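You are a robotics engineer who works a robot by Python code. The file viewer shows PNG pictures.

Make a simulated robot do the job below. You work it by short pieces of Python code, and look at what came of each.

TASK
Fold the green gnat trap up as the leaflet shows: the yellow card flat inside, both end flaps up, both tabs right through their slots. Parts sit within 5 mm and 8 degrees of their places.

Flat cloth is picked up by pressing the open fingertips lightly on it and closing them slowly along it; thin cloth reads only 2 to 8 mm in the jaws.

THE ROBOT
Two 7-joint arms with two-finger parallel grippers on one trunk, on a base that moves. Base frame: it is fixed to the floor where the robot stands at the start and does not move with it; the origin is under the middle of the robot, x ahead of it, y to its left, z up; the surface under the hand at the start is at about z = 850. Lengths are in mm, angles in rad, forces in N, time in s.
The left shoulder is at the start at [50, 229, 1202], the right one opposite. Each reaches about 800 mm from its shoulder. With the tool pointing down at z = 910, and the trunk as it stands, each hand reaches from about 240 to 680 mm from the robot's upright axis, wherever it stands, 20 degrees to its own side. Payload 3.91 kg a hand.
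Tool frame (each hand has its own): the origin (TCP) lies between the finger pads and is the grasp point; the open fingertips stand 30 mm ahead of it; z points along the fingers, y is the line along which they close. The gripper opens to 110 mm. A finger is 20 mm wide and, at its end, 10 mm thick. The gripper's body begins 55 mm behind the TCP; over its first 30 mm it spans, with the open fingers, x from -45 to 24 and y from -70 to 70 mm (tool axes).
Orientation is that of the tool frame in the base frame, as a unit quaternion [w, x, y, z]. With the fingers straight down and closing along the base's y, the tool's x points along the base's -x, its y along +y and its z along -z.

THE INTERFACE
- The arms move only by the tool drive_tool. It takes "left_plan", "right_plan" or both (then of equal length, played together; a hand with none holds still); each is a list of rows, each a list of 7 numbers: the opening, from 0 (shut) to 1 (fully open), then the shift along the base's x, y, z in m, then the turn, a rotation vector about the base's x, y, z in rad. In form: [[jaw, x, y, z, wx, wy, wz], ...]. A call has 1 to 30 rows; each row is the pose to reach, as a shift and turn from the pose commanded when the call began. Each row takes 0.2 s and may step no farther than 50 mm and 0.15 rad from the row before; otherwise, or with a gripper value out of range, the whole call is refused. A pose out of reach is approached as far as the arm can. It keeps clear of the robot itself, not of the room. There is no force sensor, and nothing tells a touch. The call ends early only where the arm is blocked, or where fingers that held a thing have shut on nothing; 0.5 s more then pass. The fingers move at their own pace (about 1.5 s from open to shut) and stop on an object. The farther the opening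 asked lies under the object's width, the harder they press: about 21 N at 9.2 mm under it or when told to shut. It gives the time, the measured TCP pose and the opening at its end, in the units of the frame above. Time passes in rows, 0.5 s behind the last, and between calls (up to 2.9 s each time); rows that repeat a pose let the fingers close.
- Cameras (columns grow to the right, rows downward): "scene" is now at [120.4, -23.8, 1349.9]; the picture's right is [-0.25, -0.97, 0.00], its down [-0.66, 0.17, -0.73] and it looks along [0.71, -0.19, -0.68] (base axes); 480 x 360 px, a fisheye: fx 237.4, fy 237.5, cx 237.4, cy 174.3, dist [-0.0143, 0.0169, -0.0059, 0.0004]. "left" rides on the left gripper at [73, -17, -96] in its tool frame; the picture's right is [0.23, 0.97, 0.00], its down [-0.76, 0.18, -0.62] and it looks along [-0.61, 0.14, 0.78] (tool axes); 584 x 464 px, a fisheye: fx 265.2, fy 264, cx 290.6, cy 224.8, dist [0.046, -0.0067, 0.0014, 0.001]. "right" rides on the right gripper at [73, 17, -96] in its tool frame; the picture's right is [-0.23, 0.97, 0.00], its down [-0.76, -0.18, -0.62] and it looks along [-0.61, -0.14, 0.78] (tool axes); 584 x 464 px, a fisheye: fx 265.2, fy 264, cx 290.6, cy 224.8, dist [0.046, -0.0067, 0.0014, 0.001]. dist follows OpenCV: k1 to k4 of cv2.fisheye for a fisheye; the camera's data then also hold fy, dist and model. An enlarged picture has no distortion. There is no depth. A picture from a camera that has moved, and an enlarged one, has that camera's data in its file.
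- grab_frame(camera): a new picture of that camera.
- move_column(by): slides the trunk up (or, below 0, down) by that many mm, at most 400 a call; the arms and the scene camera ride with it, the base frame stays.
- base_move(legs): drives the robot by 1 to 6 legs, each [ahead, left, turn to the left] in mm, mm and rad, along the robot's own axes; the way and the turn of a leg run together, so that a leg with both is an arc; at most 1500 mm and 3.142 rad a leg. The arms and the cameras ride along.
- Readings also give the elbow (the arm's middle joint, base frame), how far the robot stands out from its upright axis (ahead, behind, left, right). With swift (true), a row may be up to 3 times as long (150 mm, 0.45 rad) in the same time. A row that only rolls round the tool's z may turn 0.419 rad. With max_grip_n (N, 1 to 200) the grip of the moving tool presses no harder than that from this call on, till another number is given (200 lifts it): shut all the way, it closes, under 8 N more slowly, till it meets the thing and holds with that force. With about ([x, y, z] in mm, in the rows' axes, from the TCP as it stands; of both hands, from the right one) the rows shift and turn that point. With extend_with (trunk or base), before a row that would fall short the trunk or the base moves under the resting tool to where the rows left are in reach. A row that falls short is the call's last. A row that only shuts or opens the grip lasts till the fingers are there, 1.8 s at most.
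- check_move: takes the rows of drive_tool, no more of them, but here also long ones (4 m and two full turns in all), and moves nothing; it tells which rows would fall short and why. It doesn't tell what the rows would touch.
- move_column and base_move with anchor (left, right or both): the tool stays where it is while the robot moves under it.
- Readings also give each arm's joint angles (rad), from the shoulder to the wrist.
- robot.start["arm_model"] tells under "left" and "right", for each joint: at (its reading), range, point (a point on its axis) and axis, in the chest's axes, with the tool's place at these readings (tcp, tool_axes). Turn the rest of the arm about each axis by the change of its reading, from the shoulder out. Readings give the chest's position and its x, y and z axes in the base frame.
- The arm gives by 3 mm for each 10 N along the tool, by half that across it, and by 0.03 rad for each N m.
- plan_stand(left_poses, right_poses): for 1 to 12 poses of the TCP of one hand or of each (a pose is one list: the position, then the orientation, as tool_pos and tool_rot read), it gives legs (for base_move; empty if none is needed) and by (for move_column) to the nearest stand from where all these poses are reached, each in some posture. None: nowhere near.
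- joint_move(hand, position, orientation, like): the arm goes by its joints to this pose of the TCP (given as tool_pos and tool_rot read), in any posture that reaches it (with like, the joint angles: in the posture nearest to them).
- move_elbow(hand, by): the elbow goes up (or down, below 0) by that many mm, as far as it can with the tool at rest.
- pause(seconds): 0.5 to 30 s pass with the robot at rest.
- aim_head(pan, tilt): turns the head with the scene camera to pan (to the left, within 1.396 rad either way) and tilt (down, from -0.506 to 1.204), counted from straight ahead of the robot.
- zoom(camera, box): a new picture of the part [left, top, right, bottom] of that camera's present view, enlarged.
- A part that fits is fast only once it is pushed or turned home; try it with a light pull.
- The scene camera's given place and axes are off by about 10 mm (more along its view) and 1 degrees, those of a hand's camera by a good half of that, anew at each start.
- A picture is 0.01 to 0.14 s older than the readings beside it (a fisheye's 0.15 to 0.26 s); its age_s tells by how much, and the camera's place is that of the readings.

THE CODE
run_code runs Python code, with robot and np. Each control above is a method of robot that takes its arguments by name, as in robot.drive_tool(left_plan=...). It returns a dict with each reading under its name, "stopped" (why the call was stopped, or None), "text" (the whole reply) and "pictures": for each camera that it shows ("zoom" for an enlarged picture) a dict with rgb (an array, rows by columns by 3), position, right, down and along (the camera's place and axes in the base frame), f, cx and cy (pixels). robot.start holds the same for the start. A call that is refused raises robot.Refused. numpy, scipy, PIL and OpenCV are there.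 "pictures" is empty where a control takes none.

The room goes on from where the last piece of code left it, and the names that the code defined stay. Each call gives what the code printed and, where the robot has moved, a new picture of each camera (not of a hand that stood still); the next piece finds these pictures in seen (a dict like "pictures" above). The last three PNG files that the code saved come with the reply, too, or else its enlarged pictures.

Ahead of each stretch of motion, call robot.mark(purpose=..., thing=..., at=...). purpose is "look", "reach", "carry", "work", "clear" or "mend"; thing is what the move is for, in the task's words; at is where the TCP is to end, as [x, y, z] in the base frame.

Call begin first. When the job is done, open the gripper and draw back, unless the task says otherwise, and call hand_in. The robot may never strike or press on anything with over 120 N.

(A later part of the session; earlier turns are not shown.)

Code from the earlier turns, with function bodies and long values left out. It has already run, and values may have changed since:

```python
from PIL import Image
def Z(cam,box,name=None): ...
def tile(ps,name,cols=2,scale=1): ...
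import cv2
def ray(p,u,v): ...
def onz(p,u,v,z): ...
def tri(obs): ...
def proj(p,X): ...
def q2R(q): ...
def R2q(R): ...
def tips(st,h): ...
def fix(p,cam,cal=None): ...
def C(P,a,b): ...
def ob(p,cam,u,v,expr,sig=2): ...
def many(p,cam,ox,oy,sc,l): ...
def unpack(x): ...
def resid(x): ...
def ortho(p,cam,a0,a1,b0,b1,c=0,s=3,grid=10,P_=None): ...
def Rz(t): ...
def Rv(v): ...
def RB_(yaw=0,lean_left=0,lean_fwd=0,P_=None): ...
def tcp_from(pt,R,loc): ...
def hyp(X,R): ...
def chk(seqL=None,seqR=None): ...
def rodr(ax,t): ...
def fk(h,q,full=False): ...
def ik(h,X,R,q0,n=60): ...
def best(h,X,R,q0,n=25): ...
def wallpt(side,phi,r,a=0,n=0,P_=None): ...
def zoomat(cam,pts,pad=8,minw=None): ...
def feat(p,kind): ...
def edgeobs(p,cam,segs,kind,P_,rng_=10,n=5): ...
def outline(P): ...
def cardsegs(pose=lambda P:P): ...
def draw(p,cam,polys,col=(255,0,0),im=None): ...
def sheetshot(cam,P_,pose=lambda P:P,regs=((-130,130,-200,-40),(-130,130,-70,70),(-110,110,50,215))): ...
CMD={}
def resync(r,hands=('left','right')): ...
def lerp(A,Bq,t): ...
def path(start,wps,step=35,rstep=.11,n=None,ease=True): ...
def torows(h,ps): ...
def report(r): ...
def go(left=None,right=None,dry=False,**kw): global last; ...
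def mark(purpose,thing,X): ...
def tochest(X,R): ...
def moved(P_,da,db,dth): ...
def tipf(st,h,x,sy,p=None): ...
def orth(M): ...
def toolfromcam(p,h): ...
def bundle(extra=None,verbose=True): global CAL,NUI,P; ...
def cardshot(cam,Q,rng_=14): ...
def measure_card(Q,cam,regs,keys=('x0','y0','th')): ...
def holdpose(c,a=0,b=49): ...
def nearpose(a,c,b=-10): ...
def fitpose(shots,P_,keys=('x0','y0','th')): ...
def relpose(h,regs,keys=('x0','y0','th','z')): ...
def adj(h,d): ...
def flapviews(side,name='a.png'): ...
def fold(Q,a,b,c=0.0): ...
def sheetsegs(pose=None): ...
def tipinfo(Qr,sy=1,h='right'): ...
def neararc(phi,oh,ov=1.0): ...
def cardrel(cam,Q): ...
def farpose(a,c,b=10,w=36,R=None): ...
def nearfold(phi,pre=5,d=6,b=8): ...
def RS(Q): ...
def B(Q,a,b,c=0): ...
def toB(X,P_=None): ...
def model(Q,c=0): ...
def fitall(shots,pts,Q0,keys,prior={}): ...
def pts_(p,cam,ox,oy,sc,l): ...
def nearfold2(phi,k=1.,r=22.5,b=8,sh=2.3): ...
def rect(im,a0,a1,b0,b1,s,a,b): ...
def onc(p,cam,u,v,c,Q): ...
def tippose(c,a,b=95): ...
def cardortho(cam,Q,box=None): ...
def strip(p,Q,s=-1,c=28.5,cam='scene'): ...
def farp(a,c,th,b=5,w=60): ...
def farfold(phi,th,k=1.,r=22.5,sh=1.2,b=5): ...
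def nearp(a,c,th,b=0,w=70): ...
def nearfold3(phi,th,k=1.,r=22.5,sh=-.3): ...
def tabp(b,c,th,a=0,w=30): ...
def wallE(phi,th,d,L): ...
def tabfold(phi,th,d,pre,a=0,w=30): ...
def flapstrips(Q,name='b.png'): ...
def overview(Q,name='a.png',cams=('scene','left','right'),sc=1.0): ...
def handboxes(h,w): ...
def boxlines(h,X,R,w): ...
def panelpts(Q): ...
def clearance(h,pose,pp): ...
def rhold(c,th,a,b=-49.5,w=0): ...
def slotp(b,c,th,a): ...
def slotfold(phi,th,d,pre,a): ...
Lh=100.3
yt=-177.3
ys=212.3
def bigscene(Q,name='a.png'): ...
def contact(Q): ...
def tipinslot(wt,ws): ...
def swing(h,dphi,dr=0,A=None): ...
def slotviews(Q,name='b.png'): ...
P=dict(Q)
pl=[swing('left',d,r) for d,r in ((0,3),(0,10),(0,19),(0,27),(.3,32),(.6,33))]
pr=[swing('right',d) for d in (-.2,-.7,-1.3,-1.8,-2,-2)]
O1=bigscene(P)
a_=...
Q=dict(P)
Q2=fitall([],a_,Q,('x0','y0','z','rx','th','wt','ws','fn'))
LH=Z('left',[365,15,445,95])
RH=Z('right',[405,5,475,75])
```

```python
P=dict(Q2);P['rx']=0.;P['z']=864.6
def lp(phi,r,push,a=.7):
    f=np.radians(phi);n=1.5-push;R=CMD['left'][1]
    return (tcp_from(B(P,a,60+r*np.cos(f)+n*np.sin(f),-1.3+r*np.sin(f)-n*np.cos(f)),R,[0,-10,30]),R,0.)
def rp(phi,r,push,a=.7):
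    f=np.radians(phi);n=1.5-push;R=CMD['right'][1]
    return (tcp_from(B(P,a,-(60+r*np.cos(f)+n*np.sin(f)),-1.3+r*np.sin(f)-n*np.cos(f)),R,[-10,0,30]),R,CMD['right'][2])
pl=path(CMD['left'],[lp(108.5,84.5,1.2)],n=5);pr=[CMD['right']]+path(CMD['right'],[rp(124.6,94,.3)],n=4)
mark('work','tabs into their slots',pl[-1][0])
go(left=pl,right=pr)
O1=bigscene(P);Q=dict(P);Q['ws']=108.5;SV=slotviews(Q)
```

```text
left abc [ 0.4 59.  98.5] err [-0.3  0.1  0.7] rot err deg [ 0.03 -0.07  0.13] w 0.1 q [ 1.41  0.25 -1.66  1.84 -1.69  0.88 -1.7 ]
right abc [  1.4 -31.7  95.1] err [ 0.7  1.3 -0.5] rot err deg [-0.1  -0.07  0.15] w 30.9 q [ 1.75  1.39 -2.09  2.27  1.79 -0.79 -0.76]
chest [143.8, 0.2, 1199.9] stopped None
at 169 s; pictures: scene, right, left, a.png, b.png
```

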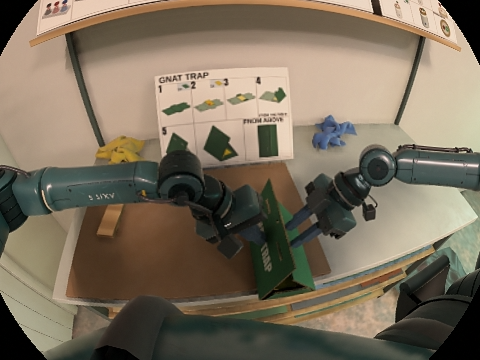

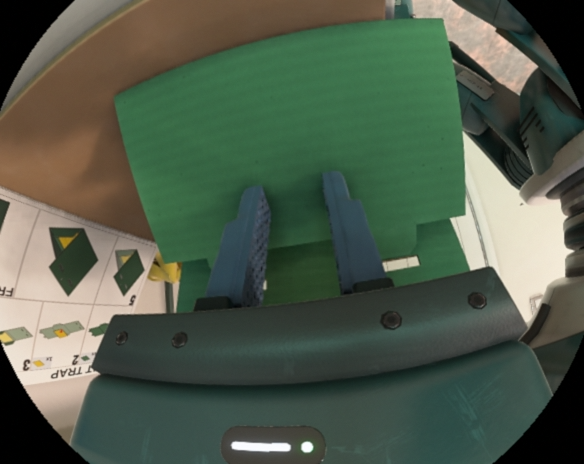

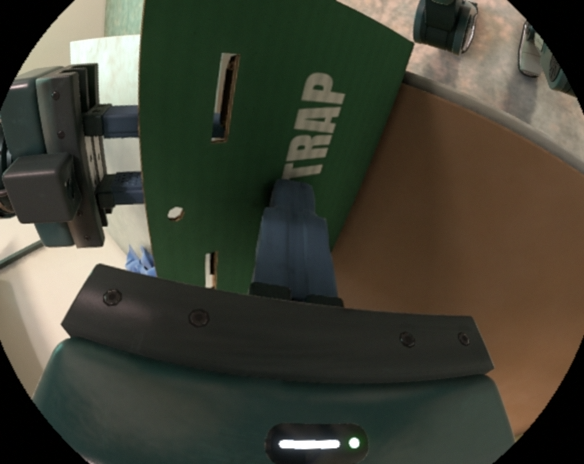

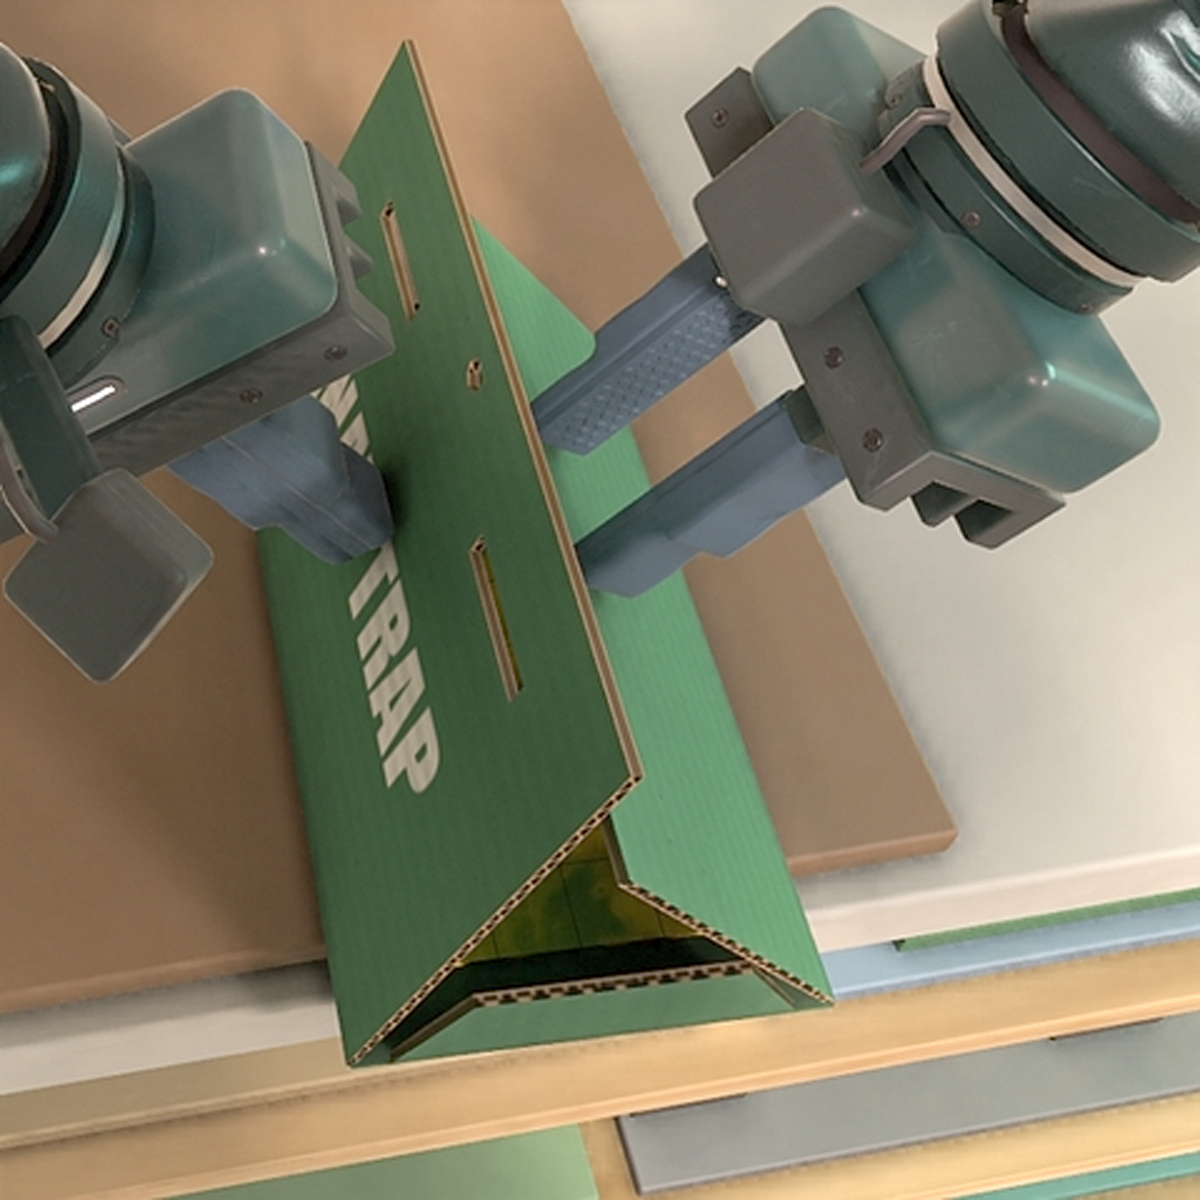

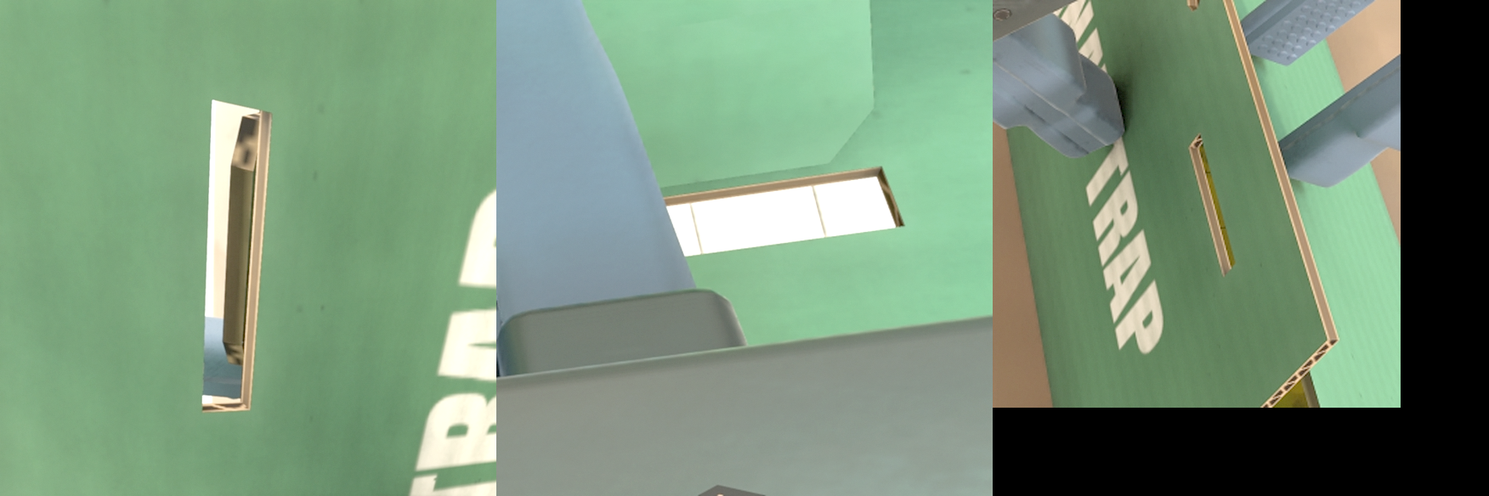

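```python
pp=pts_(O1,'scene',0,0,2.5,[(403,41,(P['Lh'],P['ys'],-3)),(412,42,(P['Lh'],P['ys'],0)),(630,775,(-P['Lh'],P['ys'],-3)),(643,779,(-P['Lh'],P['ys'],0)),(618,887,(-P['Lh'],P['yt'],0)),(629,882,(-P['Lh'],P['yt'],-3)),(350,1063,(-P['Lh'],60,-1.5)),(830,1003,(-P['Lh'],-60,-1.5)),(472,993,(-130.3,33.1,0)),(511,702,(-67.8,176.9,-3)),(523,691,(-67.8,183.7,-3))])
Q0=dict(P);Q0['wt']=125.5;Q0['ws']=107.5
Q=fitall([],pp,Q0,['x0','y0','th','wt','ws'])
contact(Q);print(tipinslot(Q['wt'],Q['ws']))
O1=bigscene(Q);v=slotviews(Q)
```

```text
fit: origin [-1.  -2.3  0. ] yaw 0.2 {'rx': 0.0, 'ry': 0.0, 'fn': 91.9, 'ff': 92.4, 'wt': 126.3, 'ws': 106.9} res 0.43 1.9 22
left cmd E [ 1.8 35.7 78.9] r 83.8 push in 1.5
right cmd E [ 1.7 -5.4 76.8] r 95.3 push in -0.7
[(115.6, -2.9), (118.0, -4.7)]
at 169 s; pictures: a.png, b.png
```

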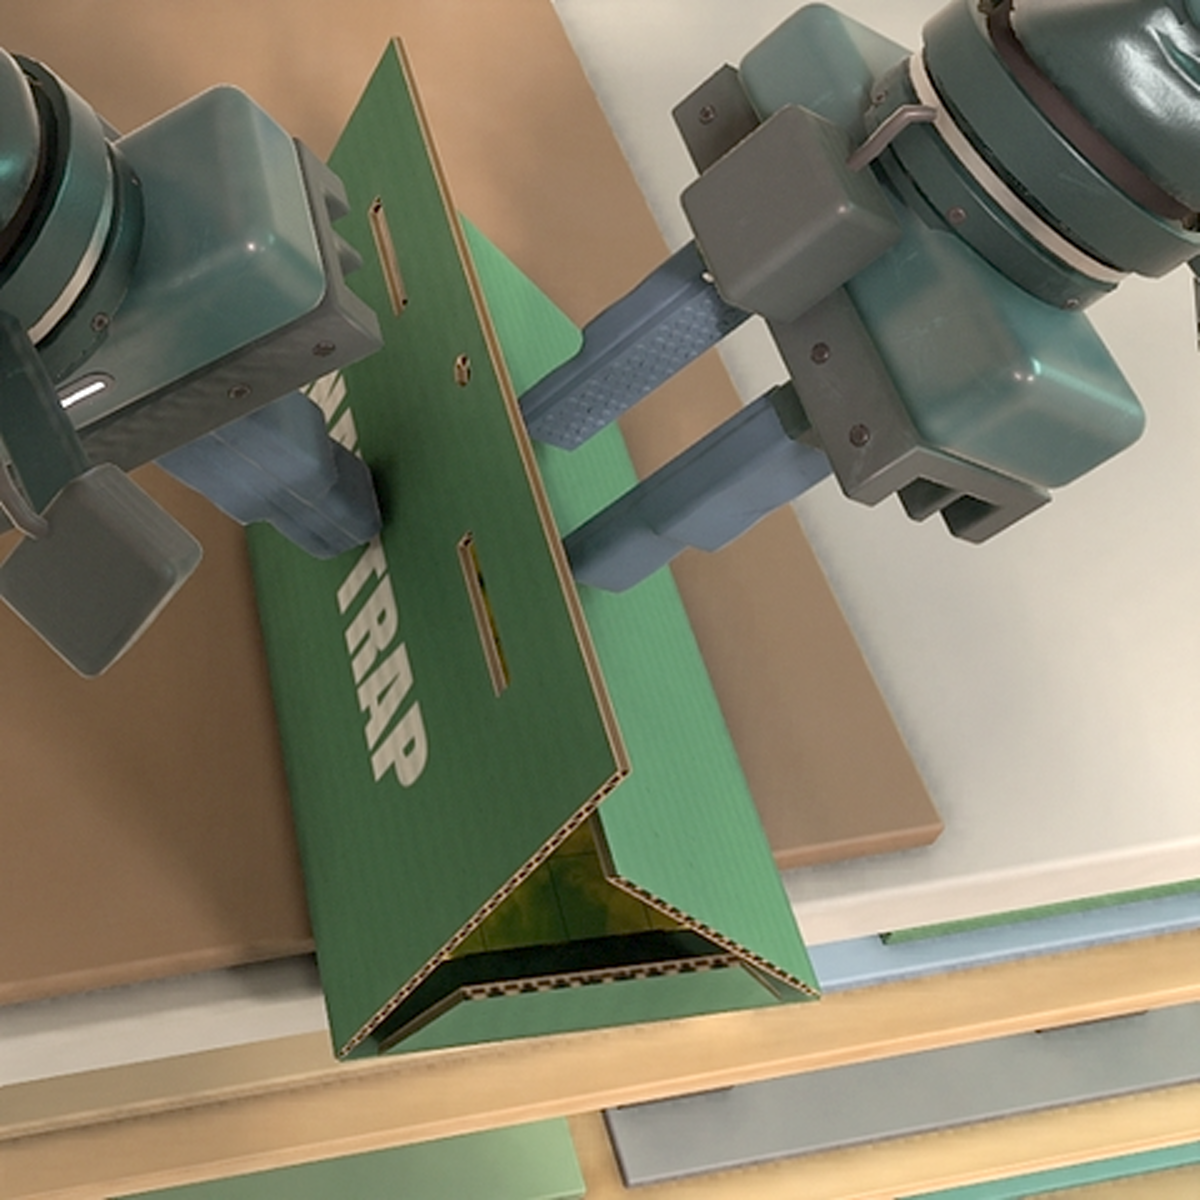

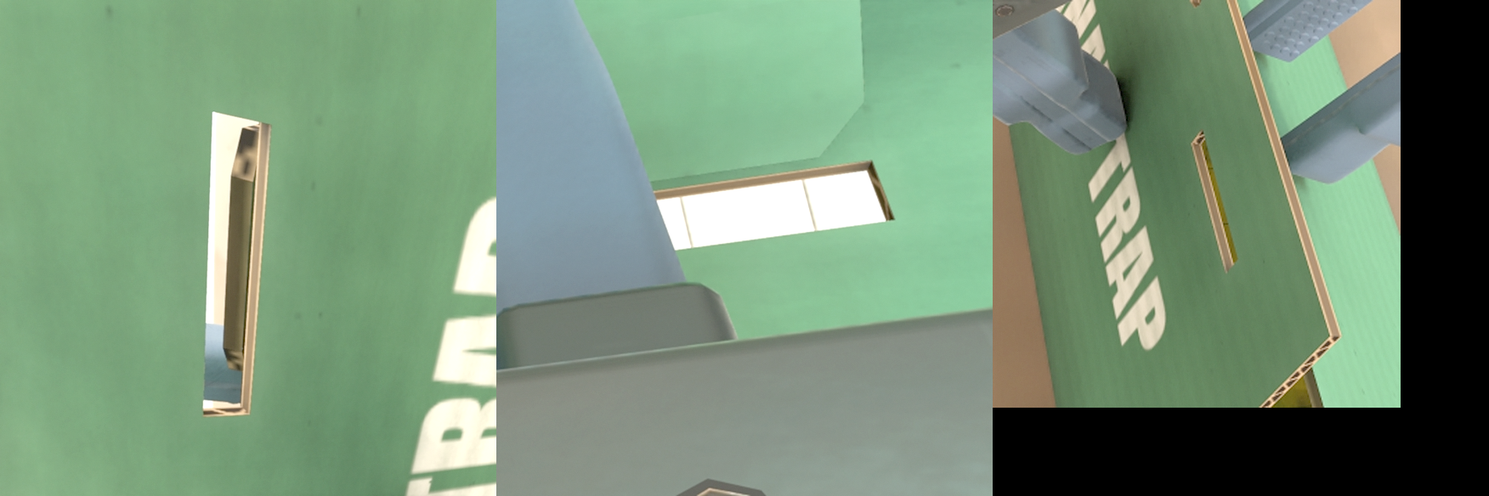

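```python
def ovl(Q,v,name='b.png'):
    ims=[]
    for p,cam in zip(v,('left','right','scene')):
        im=np.clip((p['rgb']/255.)**.6*300,0,255).astype(np.uint8).copy();q=fix(p,cam)
        for c,col in ((0,(255,0,0)),(-3,(0,0,255))):
            pl=np.array([proj(q,fold(Q,a,b,c))[0] for a,b in ((-67.8,176.9),(-32.5,176.9),(-32.5,183.7),(-67.8,183.7))])
            cv2.polylines(im,[np.round(pl*16).astype(np.int32)],True,col,1,cv2.LINE_AA,4)
        pl=np.array([proj(q,fold(Q,a,-196.8,c))[0] for a,c in ((-61.5,0),(-39,0),(-39,-3),(-61.5,-3))])
        cv2.polylines(im,[np.round(pl*16).astype(np.int32)],True,(255,255,0),1,cv2.LINE_AA,4)
        ims.append(im);print(cam,toB(q['position'],Q).round(0))
    tile(ims,name,3,.85)
ovl(Q,v)
```

```text
left [-74. 102. 186.]
right [ -13. -145.  128.]
scene [-236.  120.  475.]
at 169 s; pictures: b.png
```

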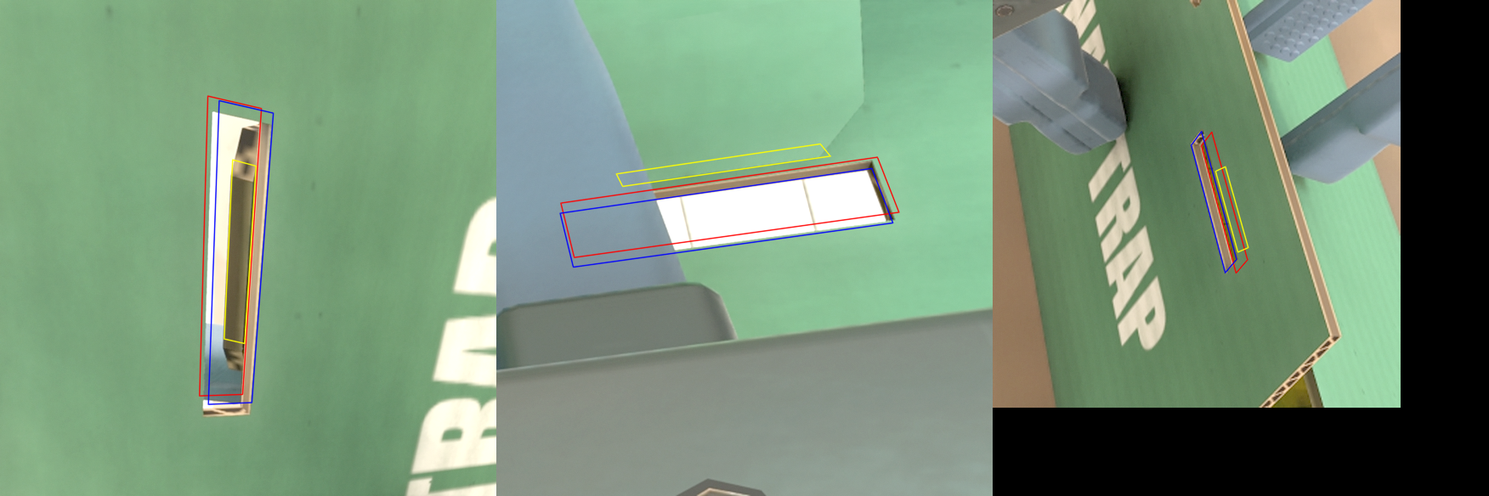

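```python
P=dict(Q)
for wt,ws in ((124.5,107.3),(124.5,109.5),(124.4,110.5),(124.2,111.5),(123.5,113)): print(wt,ws,tipinslot(wt,ws))
dR=[-.4,-1.0,-1.6,-1.85,-1.85,-1.85,-1.85,-1.9,-2.0,-2.2,-2.5,-2.8,-2.9]
dL=[0,.05,.2,.5,1.0,1.7,2.4,3.1,3.8,4.5,5.2,5.8,6.1]
n=len(dR)
Rr=[swing('right',d,-1.5*(i+1)/n) for i,d in enumerate(dR)]
Ll=[swing('left',d,-1.0*(i+1)/n) for i,d in enumerate(dL)]
mark('work','tabs through their slots',Ll[-1][0])
go(left=Ll,right=Rr)
Q=dict(P);Q['wt']=123.5;Q['ws']=113
O1=bigscene(Q);v=slotviews(Q)
```

```text
124.5 107.3 [(119.1, -4.6), (121.5, -6.5)]
124.5 109.5 [(119.3, -0.1), (121.7, -1.8)]
124.4 110.5 [(119.5, 1.9), (121.9, 0.2)]
124.2 111.5 [(119.8, 3.7), (122.3, 2.0)]
123.5 113 [(121.1, 5.9), (123.6, 4.3)]
left abc [ 0.6 53.6 94.4] err [-1.3  0.5  0.6] rot err deg [ 0.03 -0.07  0.13] w 0.1 q [ 1.4   0.23 -1.67  1.83 -1.7   0.87 -1.7 ]
right abc [  1.3 -34.5  97. ] err [-0.3  1.1  0. ] rot err deg [-0.01 -0.13  0.13] w 30.6 q [ 1.75  1.41 -2.09  2.27  1.8  -0.81 -0.78]
chest [143.8, 0.2, 1199.9] stopped None
at 172 s; pictures: scene, right, left, a.png, b.png
```

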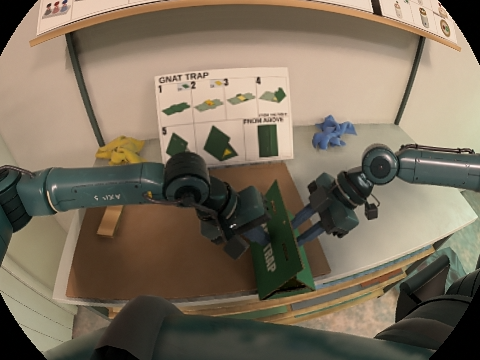

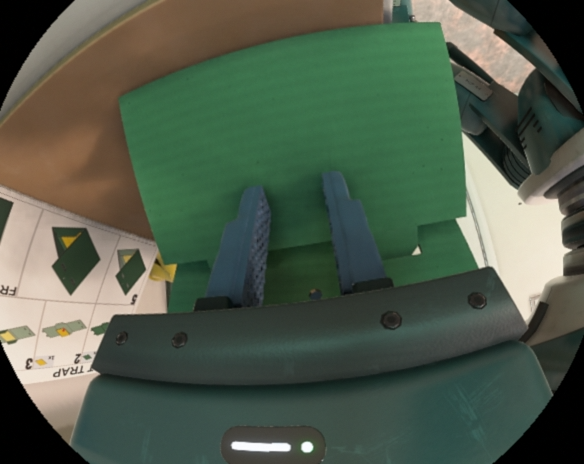

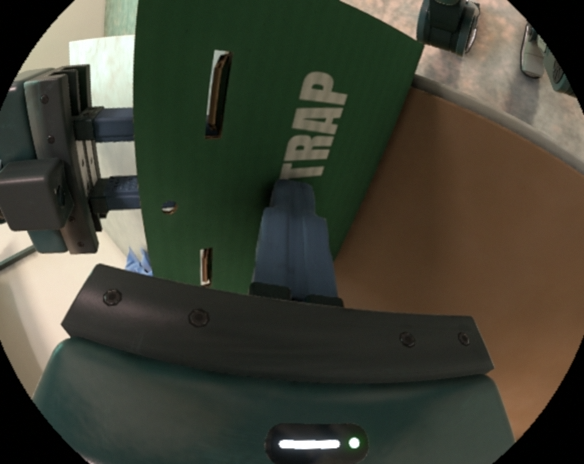

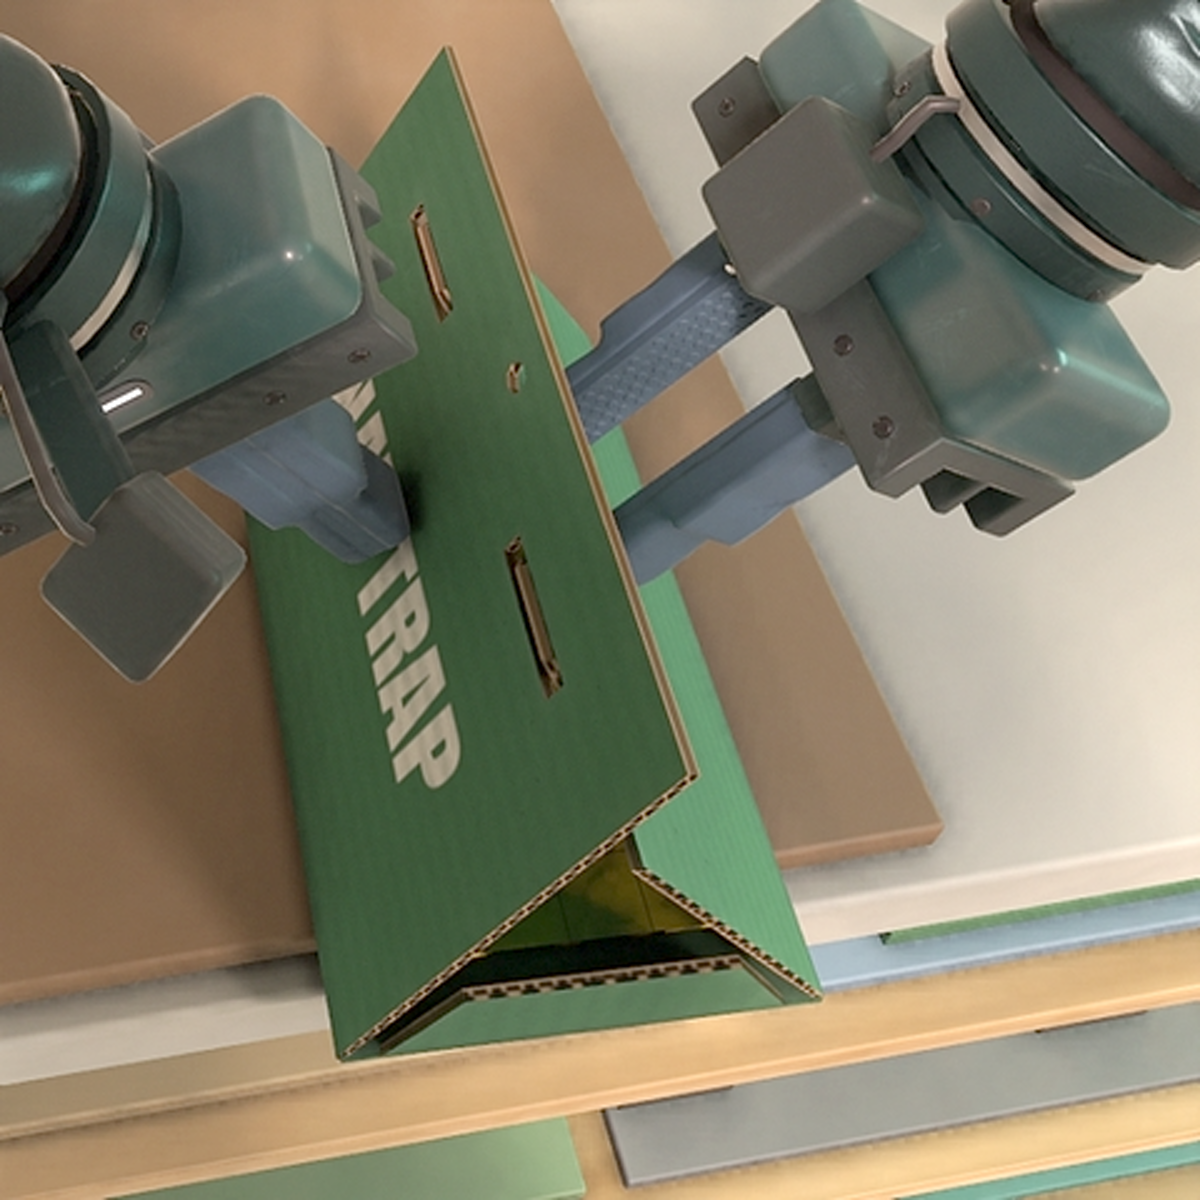

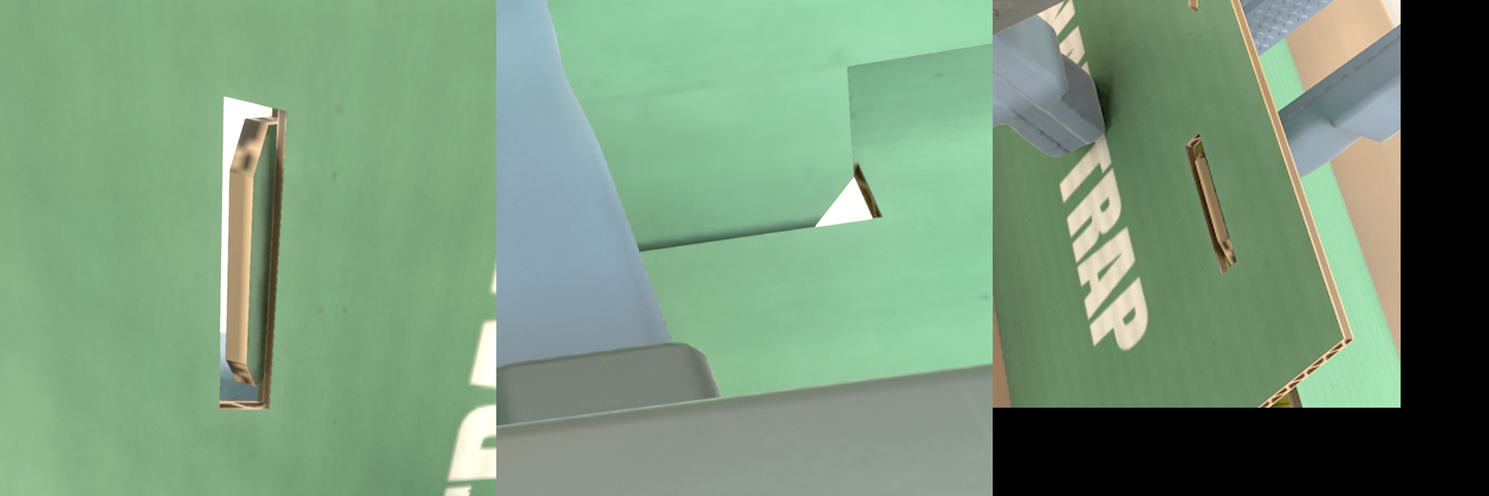

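```python
Lh,ys,yt=P['Lh'],P['ys'],P['yt']
pp=pts_(O1,'scene',0,0,2.5,[(444,46,(Lh,ys,-3)),(452,49,(Lh,ys,0)),(689,771,(-Lh,ys,-3)),(699,777,(-Lh,ys,0)),(633,872,(-Lh,yt,0)),(643,867,(-Lh,yt,-3)),(340,1058,(-Lh,60,-1.5)),(820,998,(-Lh,-60,-1.5)),(462,988,(-130.3,33.1,0)),(551,698,(-67.8,176.9,-3)),(565,686,(-67.8,183.7,-3))])
Q=fitall([],pp,Q,['x0','y0','th','wt','ws'])
contact(Q);print(tipinslot(Q['wt'],Q['ws']))
G=dict(Q);G['wt']=120;G['ws']=121
print(clearance('right',swing('right',-3.5,-4),panelpts(G)),clearance('left',swing('left',9,-2),panelpts(G)))
v2=[zoomat('left',[fold(Q,m+a,b,c) for a in (-20,20) for b in (172,188) for c in (-8,0)],pad=2,minw=30) for m in (-50,50)]+[zoomat('right',[fold(Q,50+a,b,c) for a in (-20,24) for b in (172,188) for c in (-8,12)],pad=2,minw=30)]
tile([np.clip((p['rgb']/255.)**.6*300,0,255).astype(np.uint8) for p in v2],'b.png',3,.85)
```

```text
fit: origin [-0.  -0.6  0. ] yaw -0.09 {'rx': 0.0, 'ry': 0.0, 'fn': 91.9, 'ff': 92.4, 'wt': 123.6, 'ws': 112.5} res 0.48 1.7 22
left cmd E [ 1.8 28.4 75. ] r 82.6 push in 1.5
right cmd E [ 1.8 -9.5 78.1] r 94.1 push in -0.4
[(121.0, 5.1), (123.5, 3.4)]
{'tab': 'f+ 1/rail 71', 'slot': 'f+ 23/rail 42', 'flap': 'f- 80/rail 120', 'card': 'f+ 63/rail 135'} {'tab': 'F- 29/rail 49', 'slot': 'f- -1/rail 56', 'flap': 'f+ 90/rail 129', 'card': 'f+ 53/rail 125'}
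at 172 s; pictures: b.png
```

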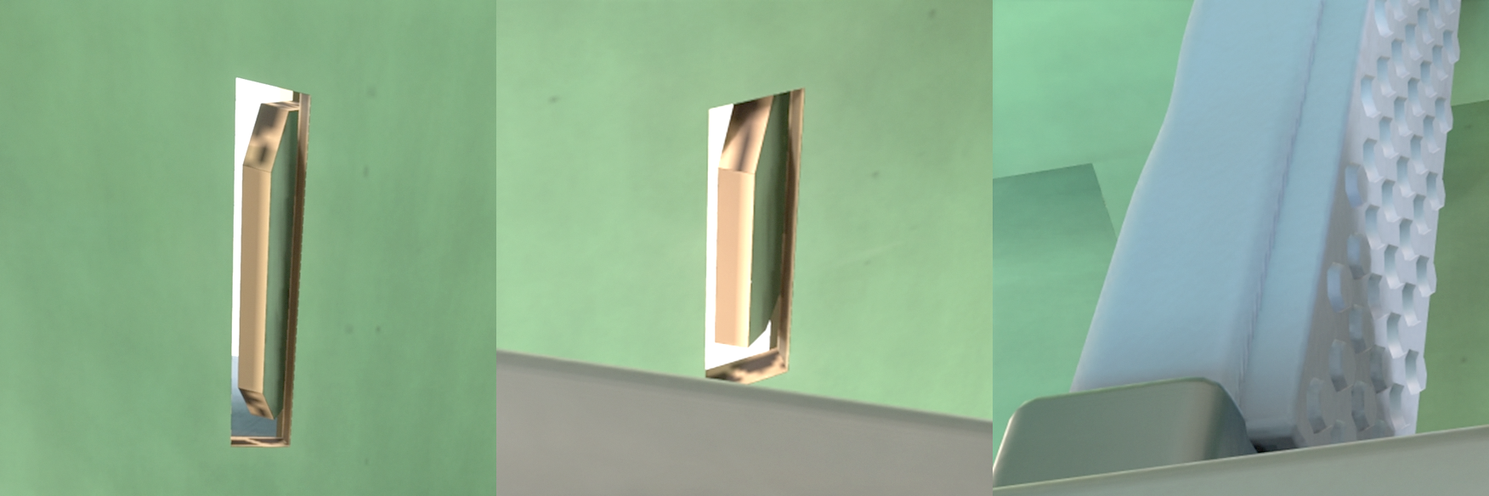

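```python
P=dict(Q)
s=np.cumsum([.3,.7,1,1,1,1,1,1,1,.7,.3]);s/=s[-1]
Rr=[swing('right',-3.2*x,-2.5*x) for x in s]
Ll=[swing('left',8.3*x,-1.5*x) for x in s]
mark('work','tabs through their slots',Ll[-1][0])
go(left=Ll,right=Rr)
Q=dict(P);Q['wt']=120;Q['ws']=120
O1=bigscene(Q);v=slotviews(Q)
```

```text
left abc [ 1.2 44.9 91.6] err [-0.7  1.1  4.4] rot err deg [-0.33 -0.14  0.12] w 0.1 q [ 1.39  0.2  -1.68  1.8  -1.71  0.87 -1.69]
right abc [  1.  -39.6  97.2] err [-0.7  1.1 -0.3] rot err deg [-0.12 -0.1   0.24] w 30.9 q [ 1.75  1.43 -2.08  2.26  1.81 -0.82 -0.8 ]
chest [145.1, -0.3, 1200.4] stopped None
at 174 s; pictures: scene, right, left, a.png, b.png
```

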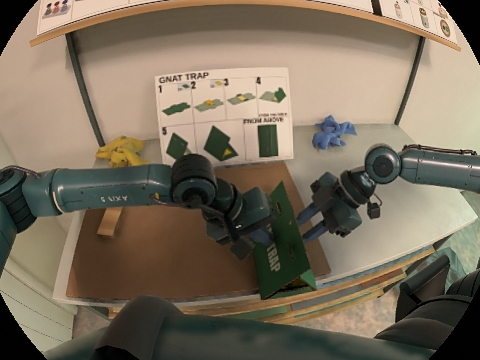

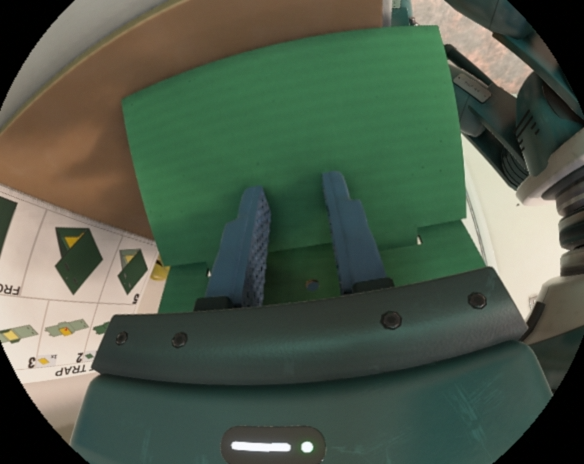

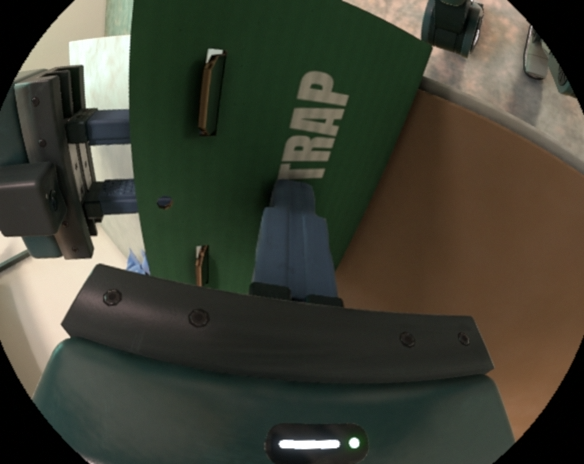

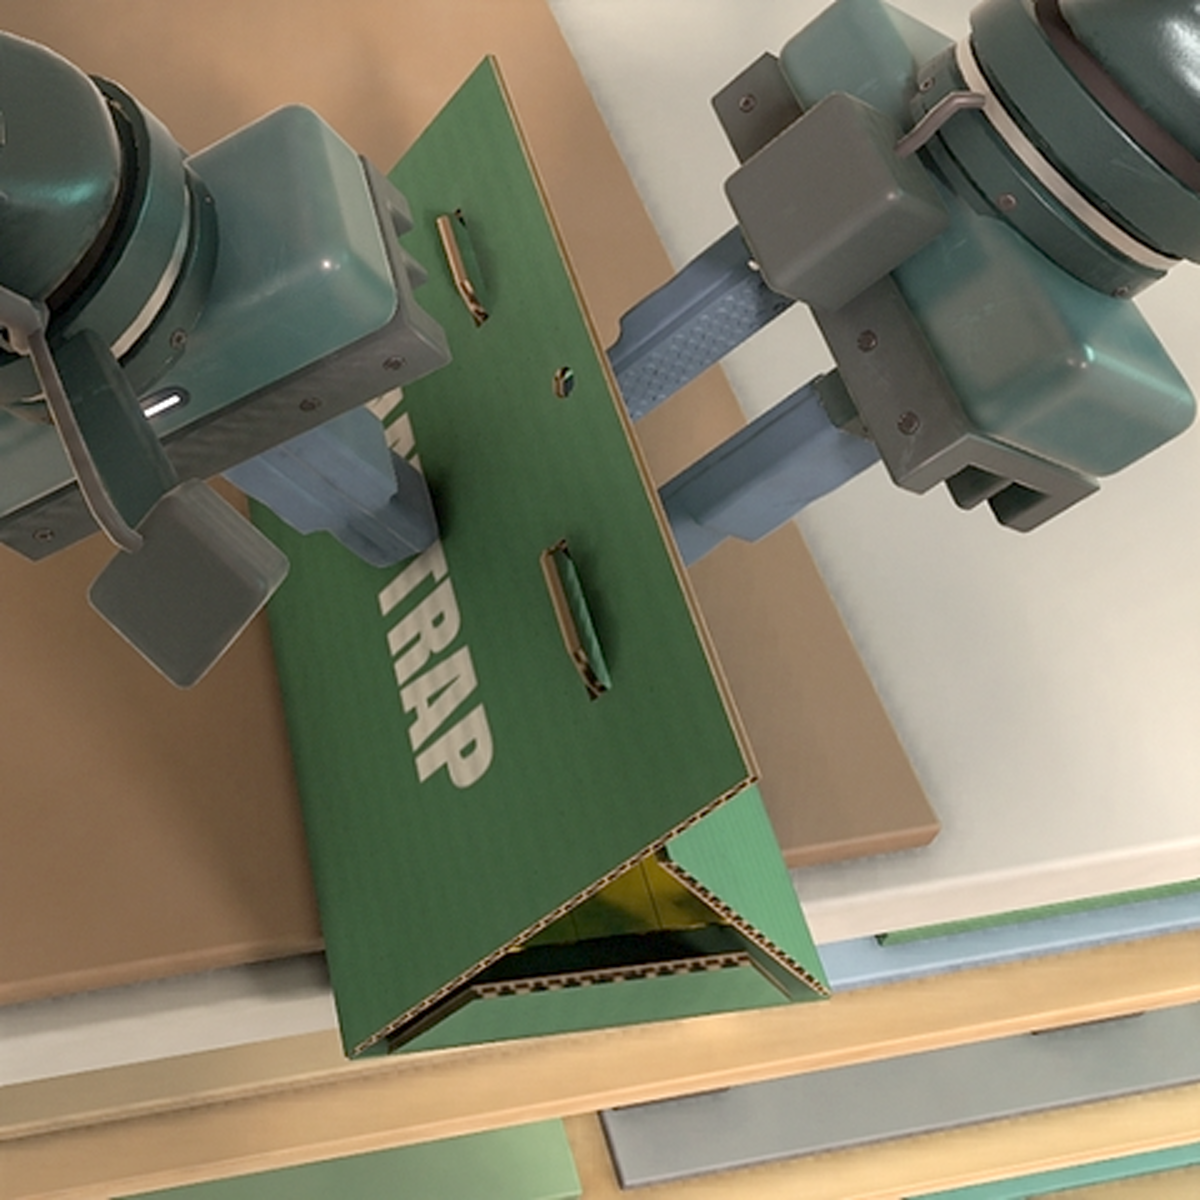

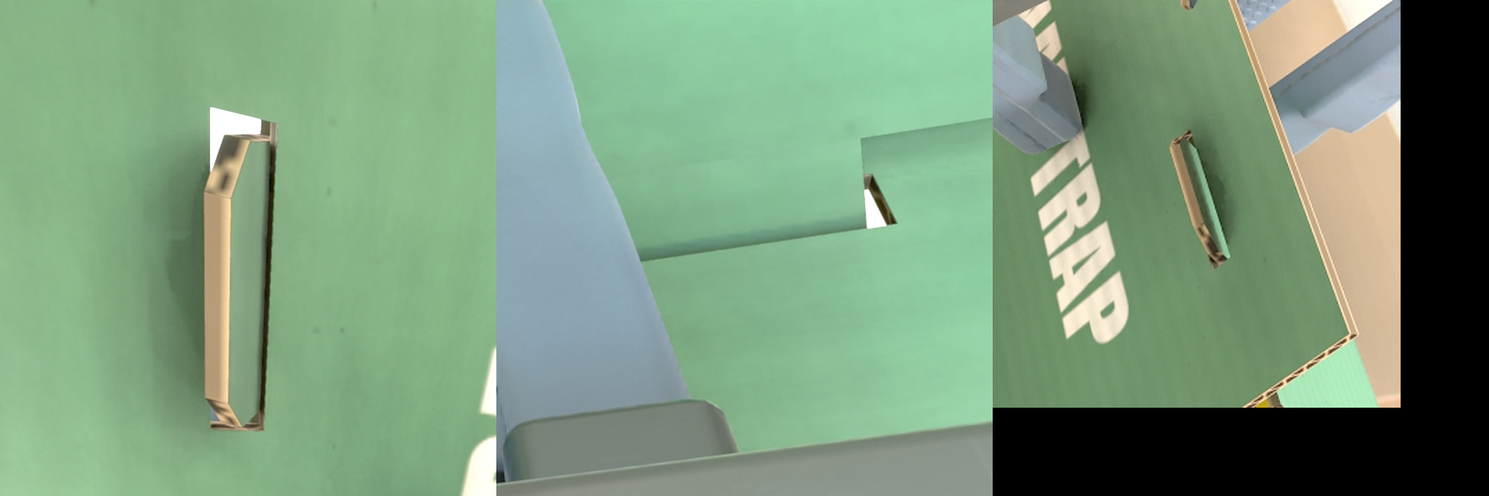

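```python
pp=pts_(O1,'scene',0,0,2.5,[(489,53,(Lh,ys,-3)),(495,58,(Lh,ys,0)),(752,774,(-Lh,ys,-3)),(760,780,(-Lh,ys,0)),(658,863,(-Lh,yt,0)),(668,858,(-Lh,yt,-3)),(351,1056,(-Lh,60,-1.5)),(828,996,(-Lh,-60,-1.5)),(471,986,(-130.3,33.1,0)),(593,700,(-67.8,176.9,-3)),(611,688,(-67.8,183.7,-3))])
Q=fitall([],pp,Q,['x0','y0','th','wt','ws'])
contact(Q);print(tipinslot(Q['wt'],Q['ws']))
def shoulder(wt,ws):
    G=dict(P);G['wt']=wt;G['ws']=ws;o=fold(G,0,60.001,0);e=fold(G,0,61.001,0)-o;n=(fold(G,0,60.001,-3)-o)/3
    return [(round(float((fold(G,0,yt,c)-o)@e),1),round(float((fold(G,0,yt,c)-o)@n),1)) for c in (0,-3)]
print(shoulder(Q['wt'],Q['ws']),shoulder(120,120),tipinslot(120,120))
ovl(Q,v)
lf=Z('scene',[150,110,300,170]);Image.fromarray(lf['rgb']).save('c.png')
```

```text
fit: origin [ 0.3 -3.   0. ] yaw 0.01 {'rx': 0.0, 'ry': 0.0, 'fn': 91.9, 'ff': 92.4, 'wt': 122.0, 'ws': 117.0} res 0.4 1.0 22
left cmd E [ 1.5 21.5 68.3] r 79.5 push in 4.2
right cmd E [  1.4 -12.2  78.7] r 93.1 push in -0.3
[(123.7, 12.6), (126.2, 11.1)]
[(113.6, -4.1), (116.2, -5.6)] [(117.3, -0.1), (119.9, -1.6)] [(127.1, 16.8), (129.7, 15.3)]
left [-74.  90. 179.]
right [ -14. -152.  131.]
scene [-237.  124.  475.]
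at 174 s; pictures: b.png, c.png
```

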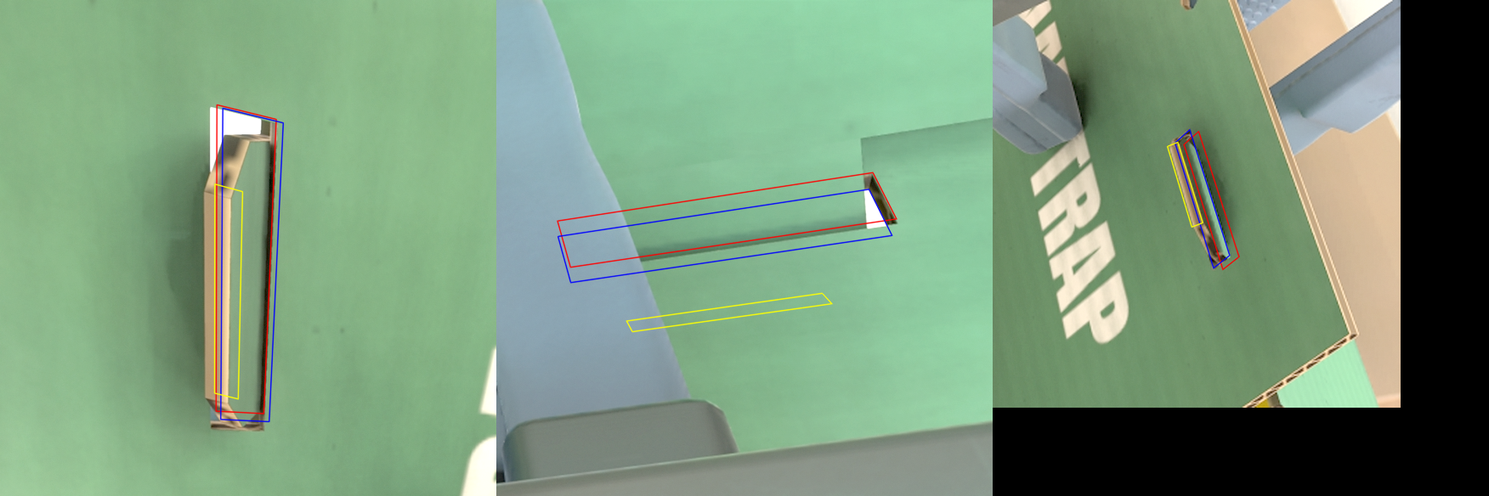

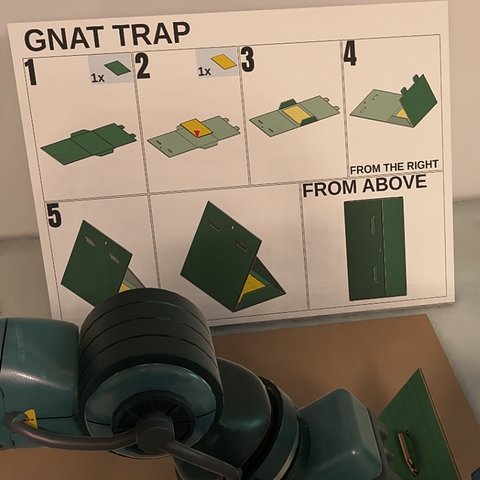

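```python
P=dict(Q)
def Lshift(db,dc,A=None):
    A=A or CMD['left'];return (A[0]+B(P,0,db,dc)-B(P,0,0,0),A[1],A[2])
def arc(f0,f1,r=83): 
    f0,f1=np.radians([f0,f1]);return np.array([r*(np.cos(f1)-np.cos(f0)),r*(np.sin(f1)-np.sin(f0))])
Rr=path(CMD['right'],[rp(120,86,-1.0,1.4),rp(120,48,-.6,1.4)],n=7)
s=np.cumsum([0,0,0,.2,.5,.8,1,1,1,.7,.3]);s/=s[-1]
Ll=[Lshift(*(arc(117,117+3.2*x)+x*np.array([-.5,-.8]))) for x in s]
print(clearance('right',Rr[-1],panelpts(P)))
mark('work','tabs through their slots',Ll[-1][0])
go(left=Ll,right=Rr)
Q=dict(P);Q['wt']=120;Q['ws']=120
O1=bigscene(Q);v=slotviews(Q)
```

```text
{'tab': 'f+ 3/rail 75', 'slot': 'f+ 66/box 55', 'flap': 'f- 72/rail 104', 'card': 'f+ 30/rail 114'}
left abc [ 1.4 44.9 90.2] err [-0.2  2.6  6.1] rot err deg [-0.31 -0.25  0.16] w 0.1 q [ 1.39  0.19 -1.68  1.79 -1.72  0.86 -1.69]
right abc [  2.4 -63.1  60.8] err [1.  0.2 0.6] rot err deg [-0.16 -0.16  0.12] w 30.9 q [ 1.66  1.46 -2.12  2.19  1.83 -0.76 -0.96]
chest [145.0, 0.2, 1200.4] stopped None
at 177 s; pictures: scene, right, left, a.png, b.png
```

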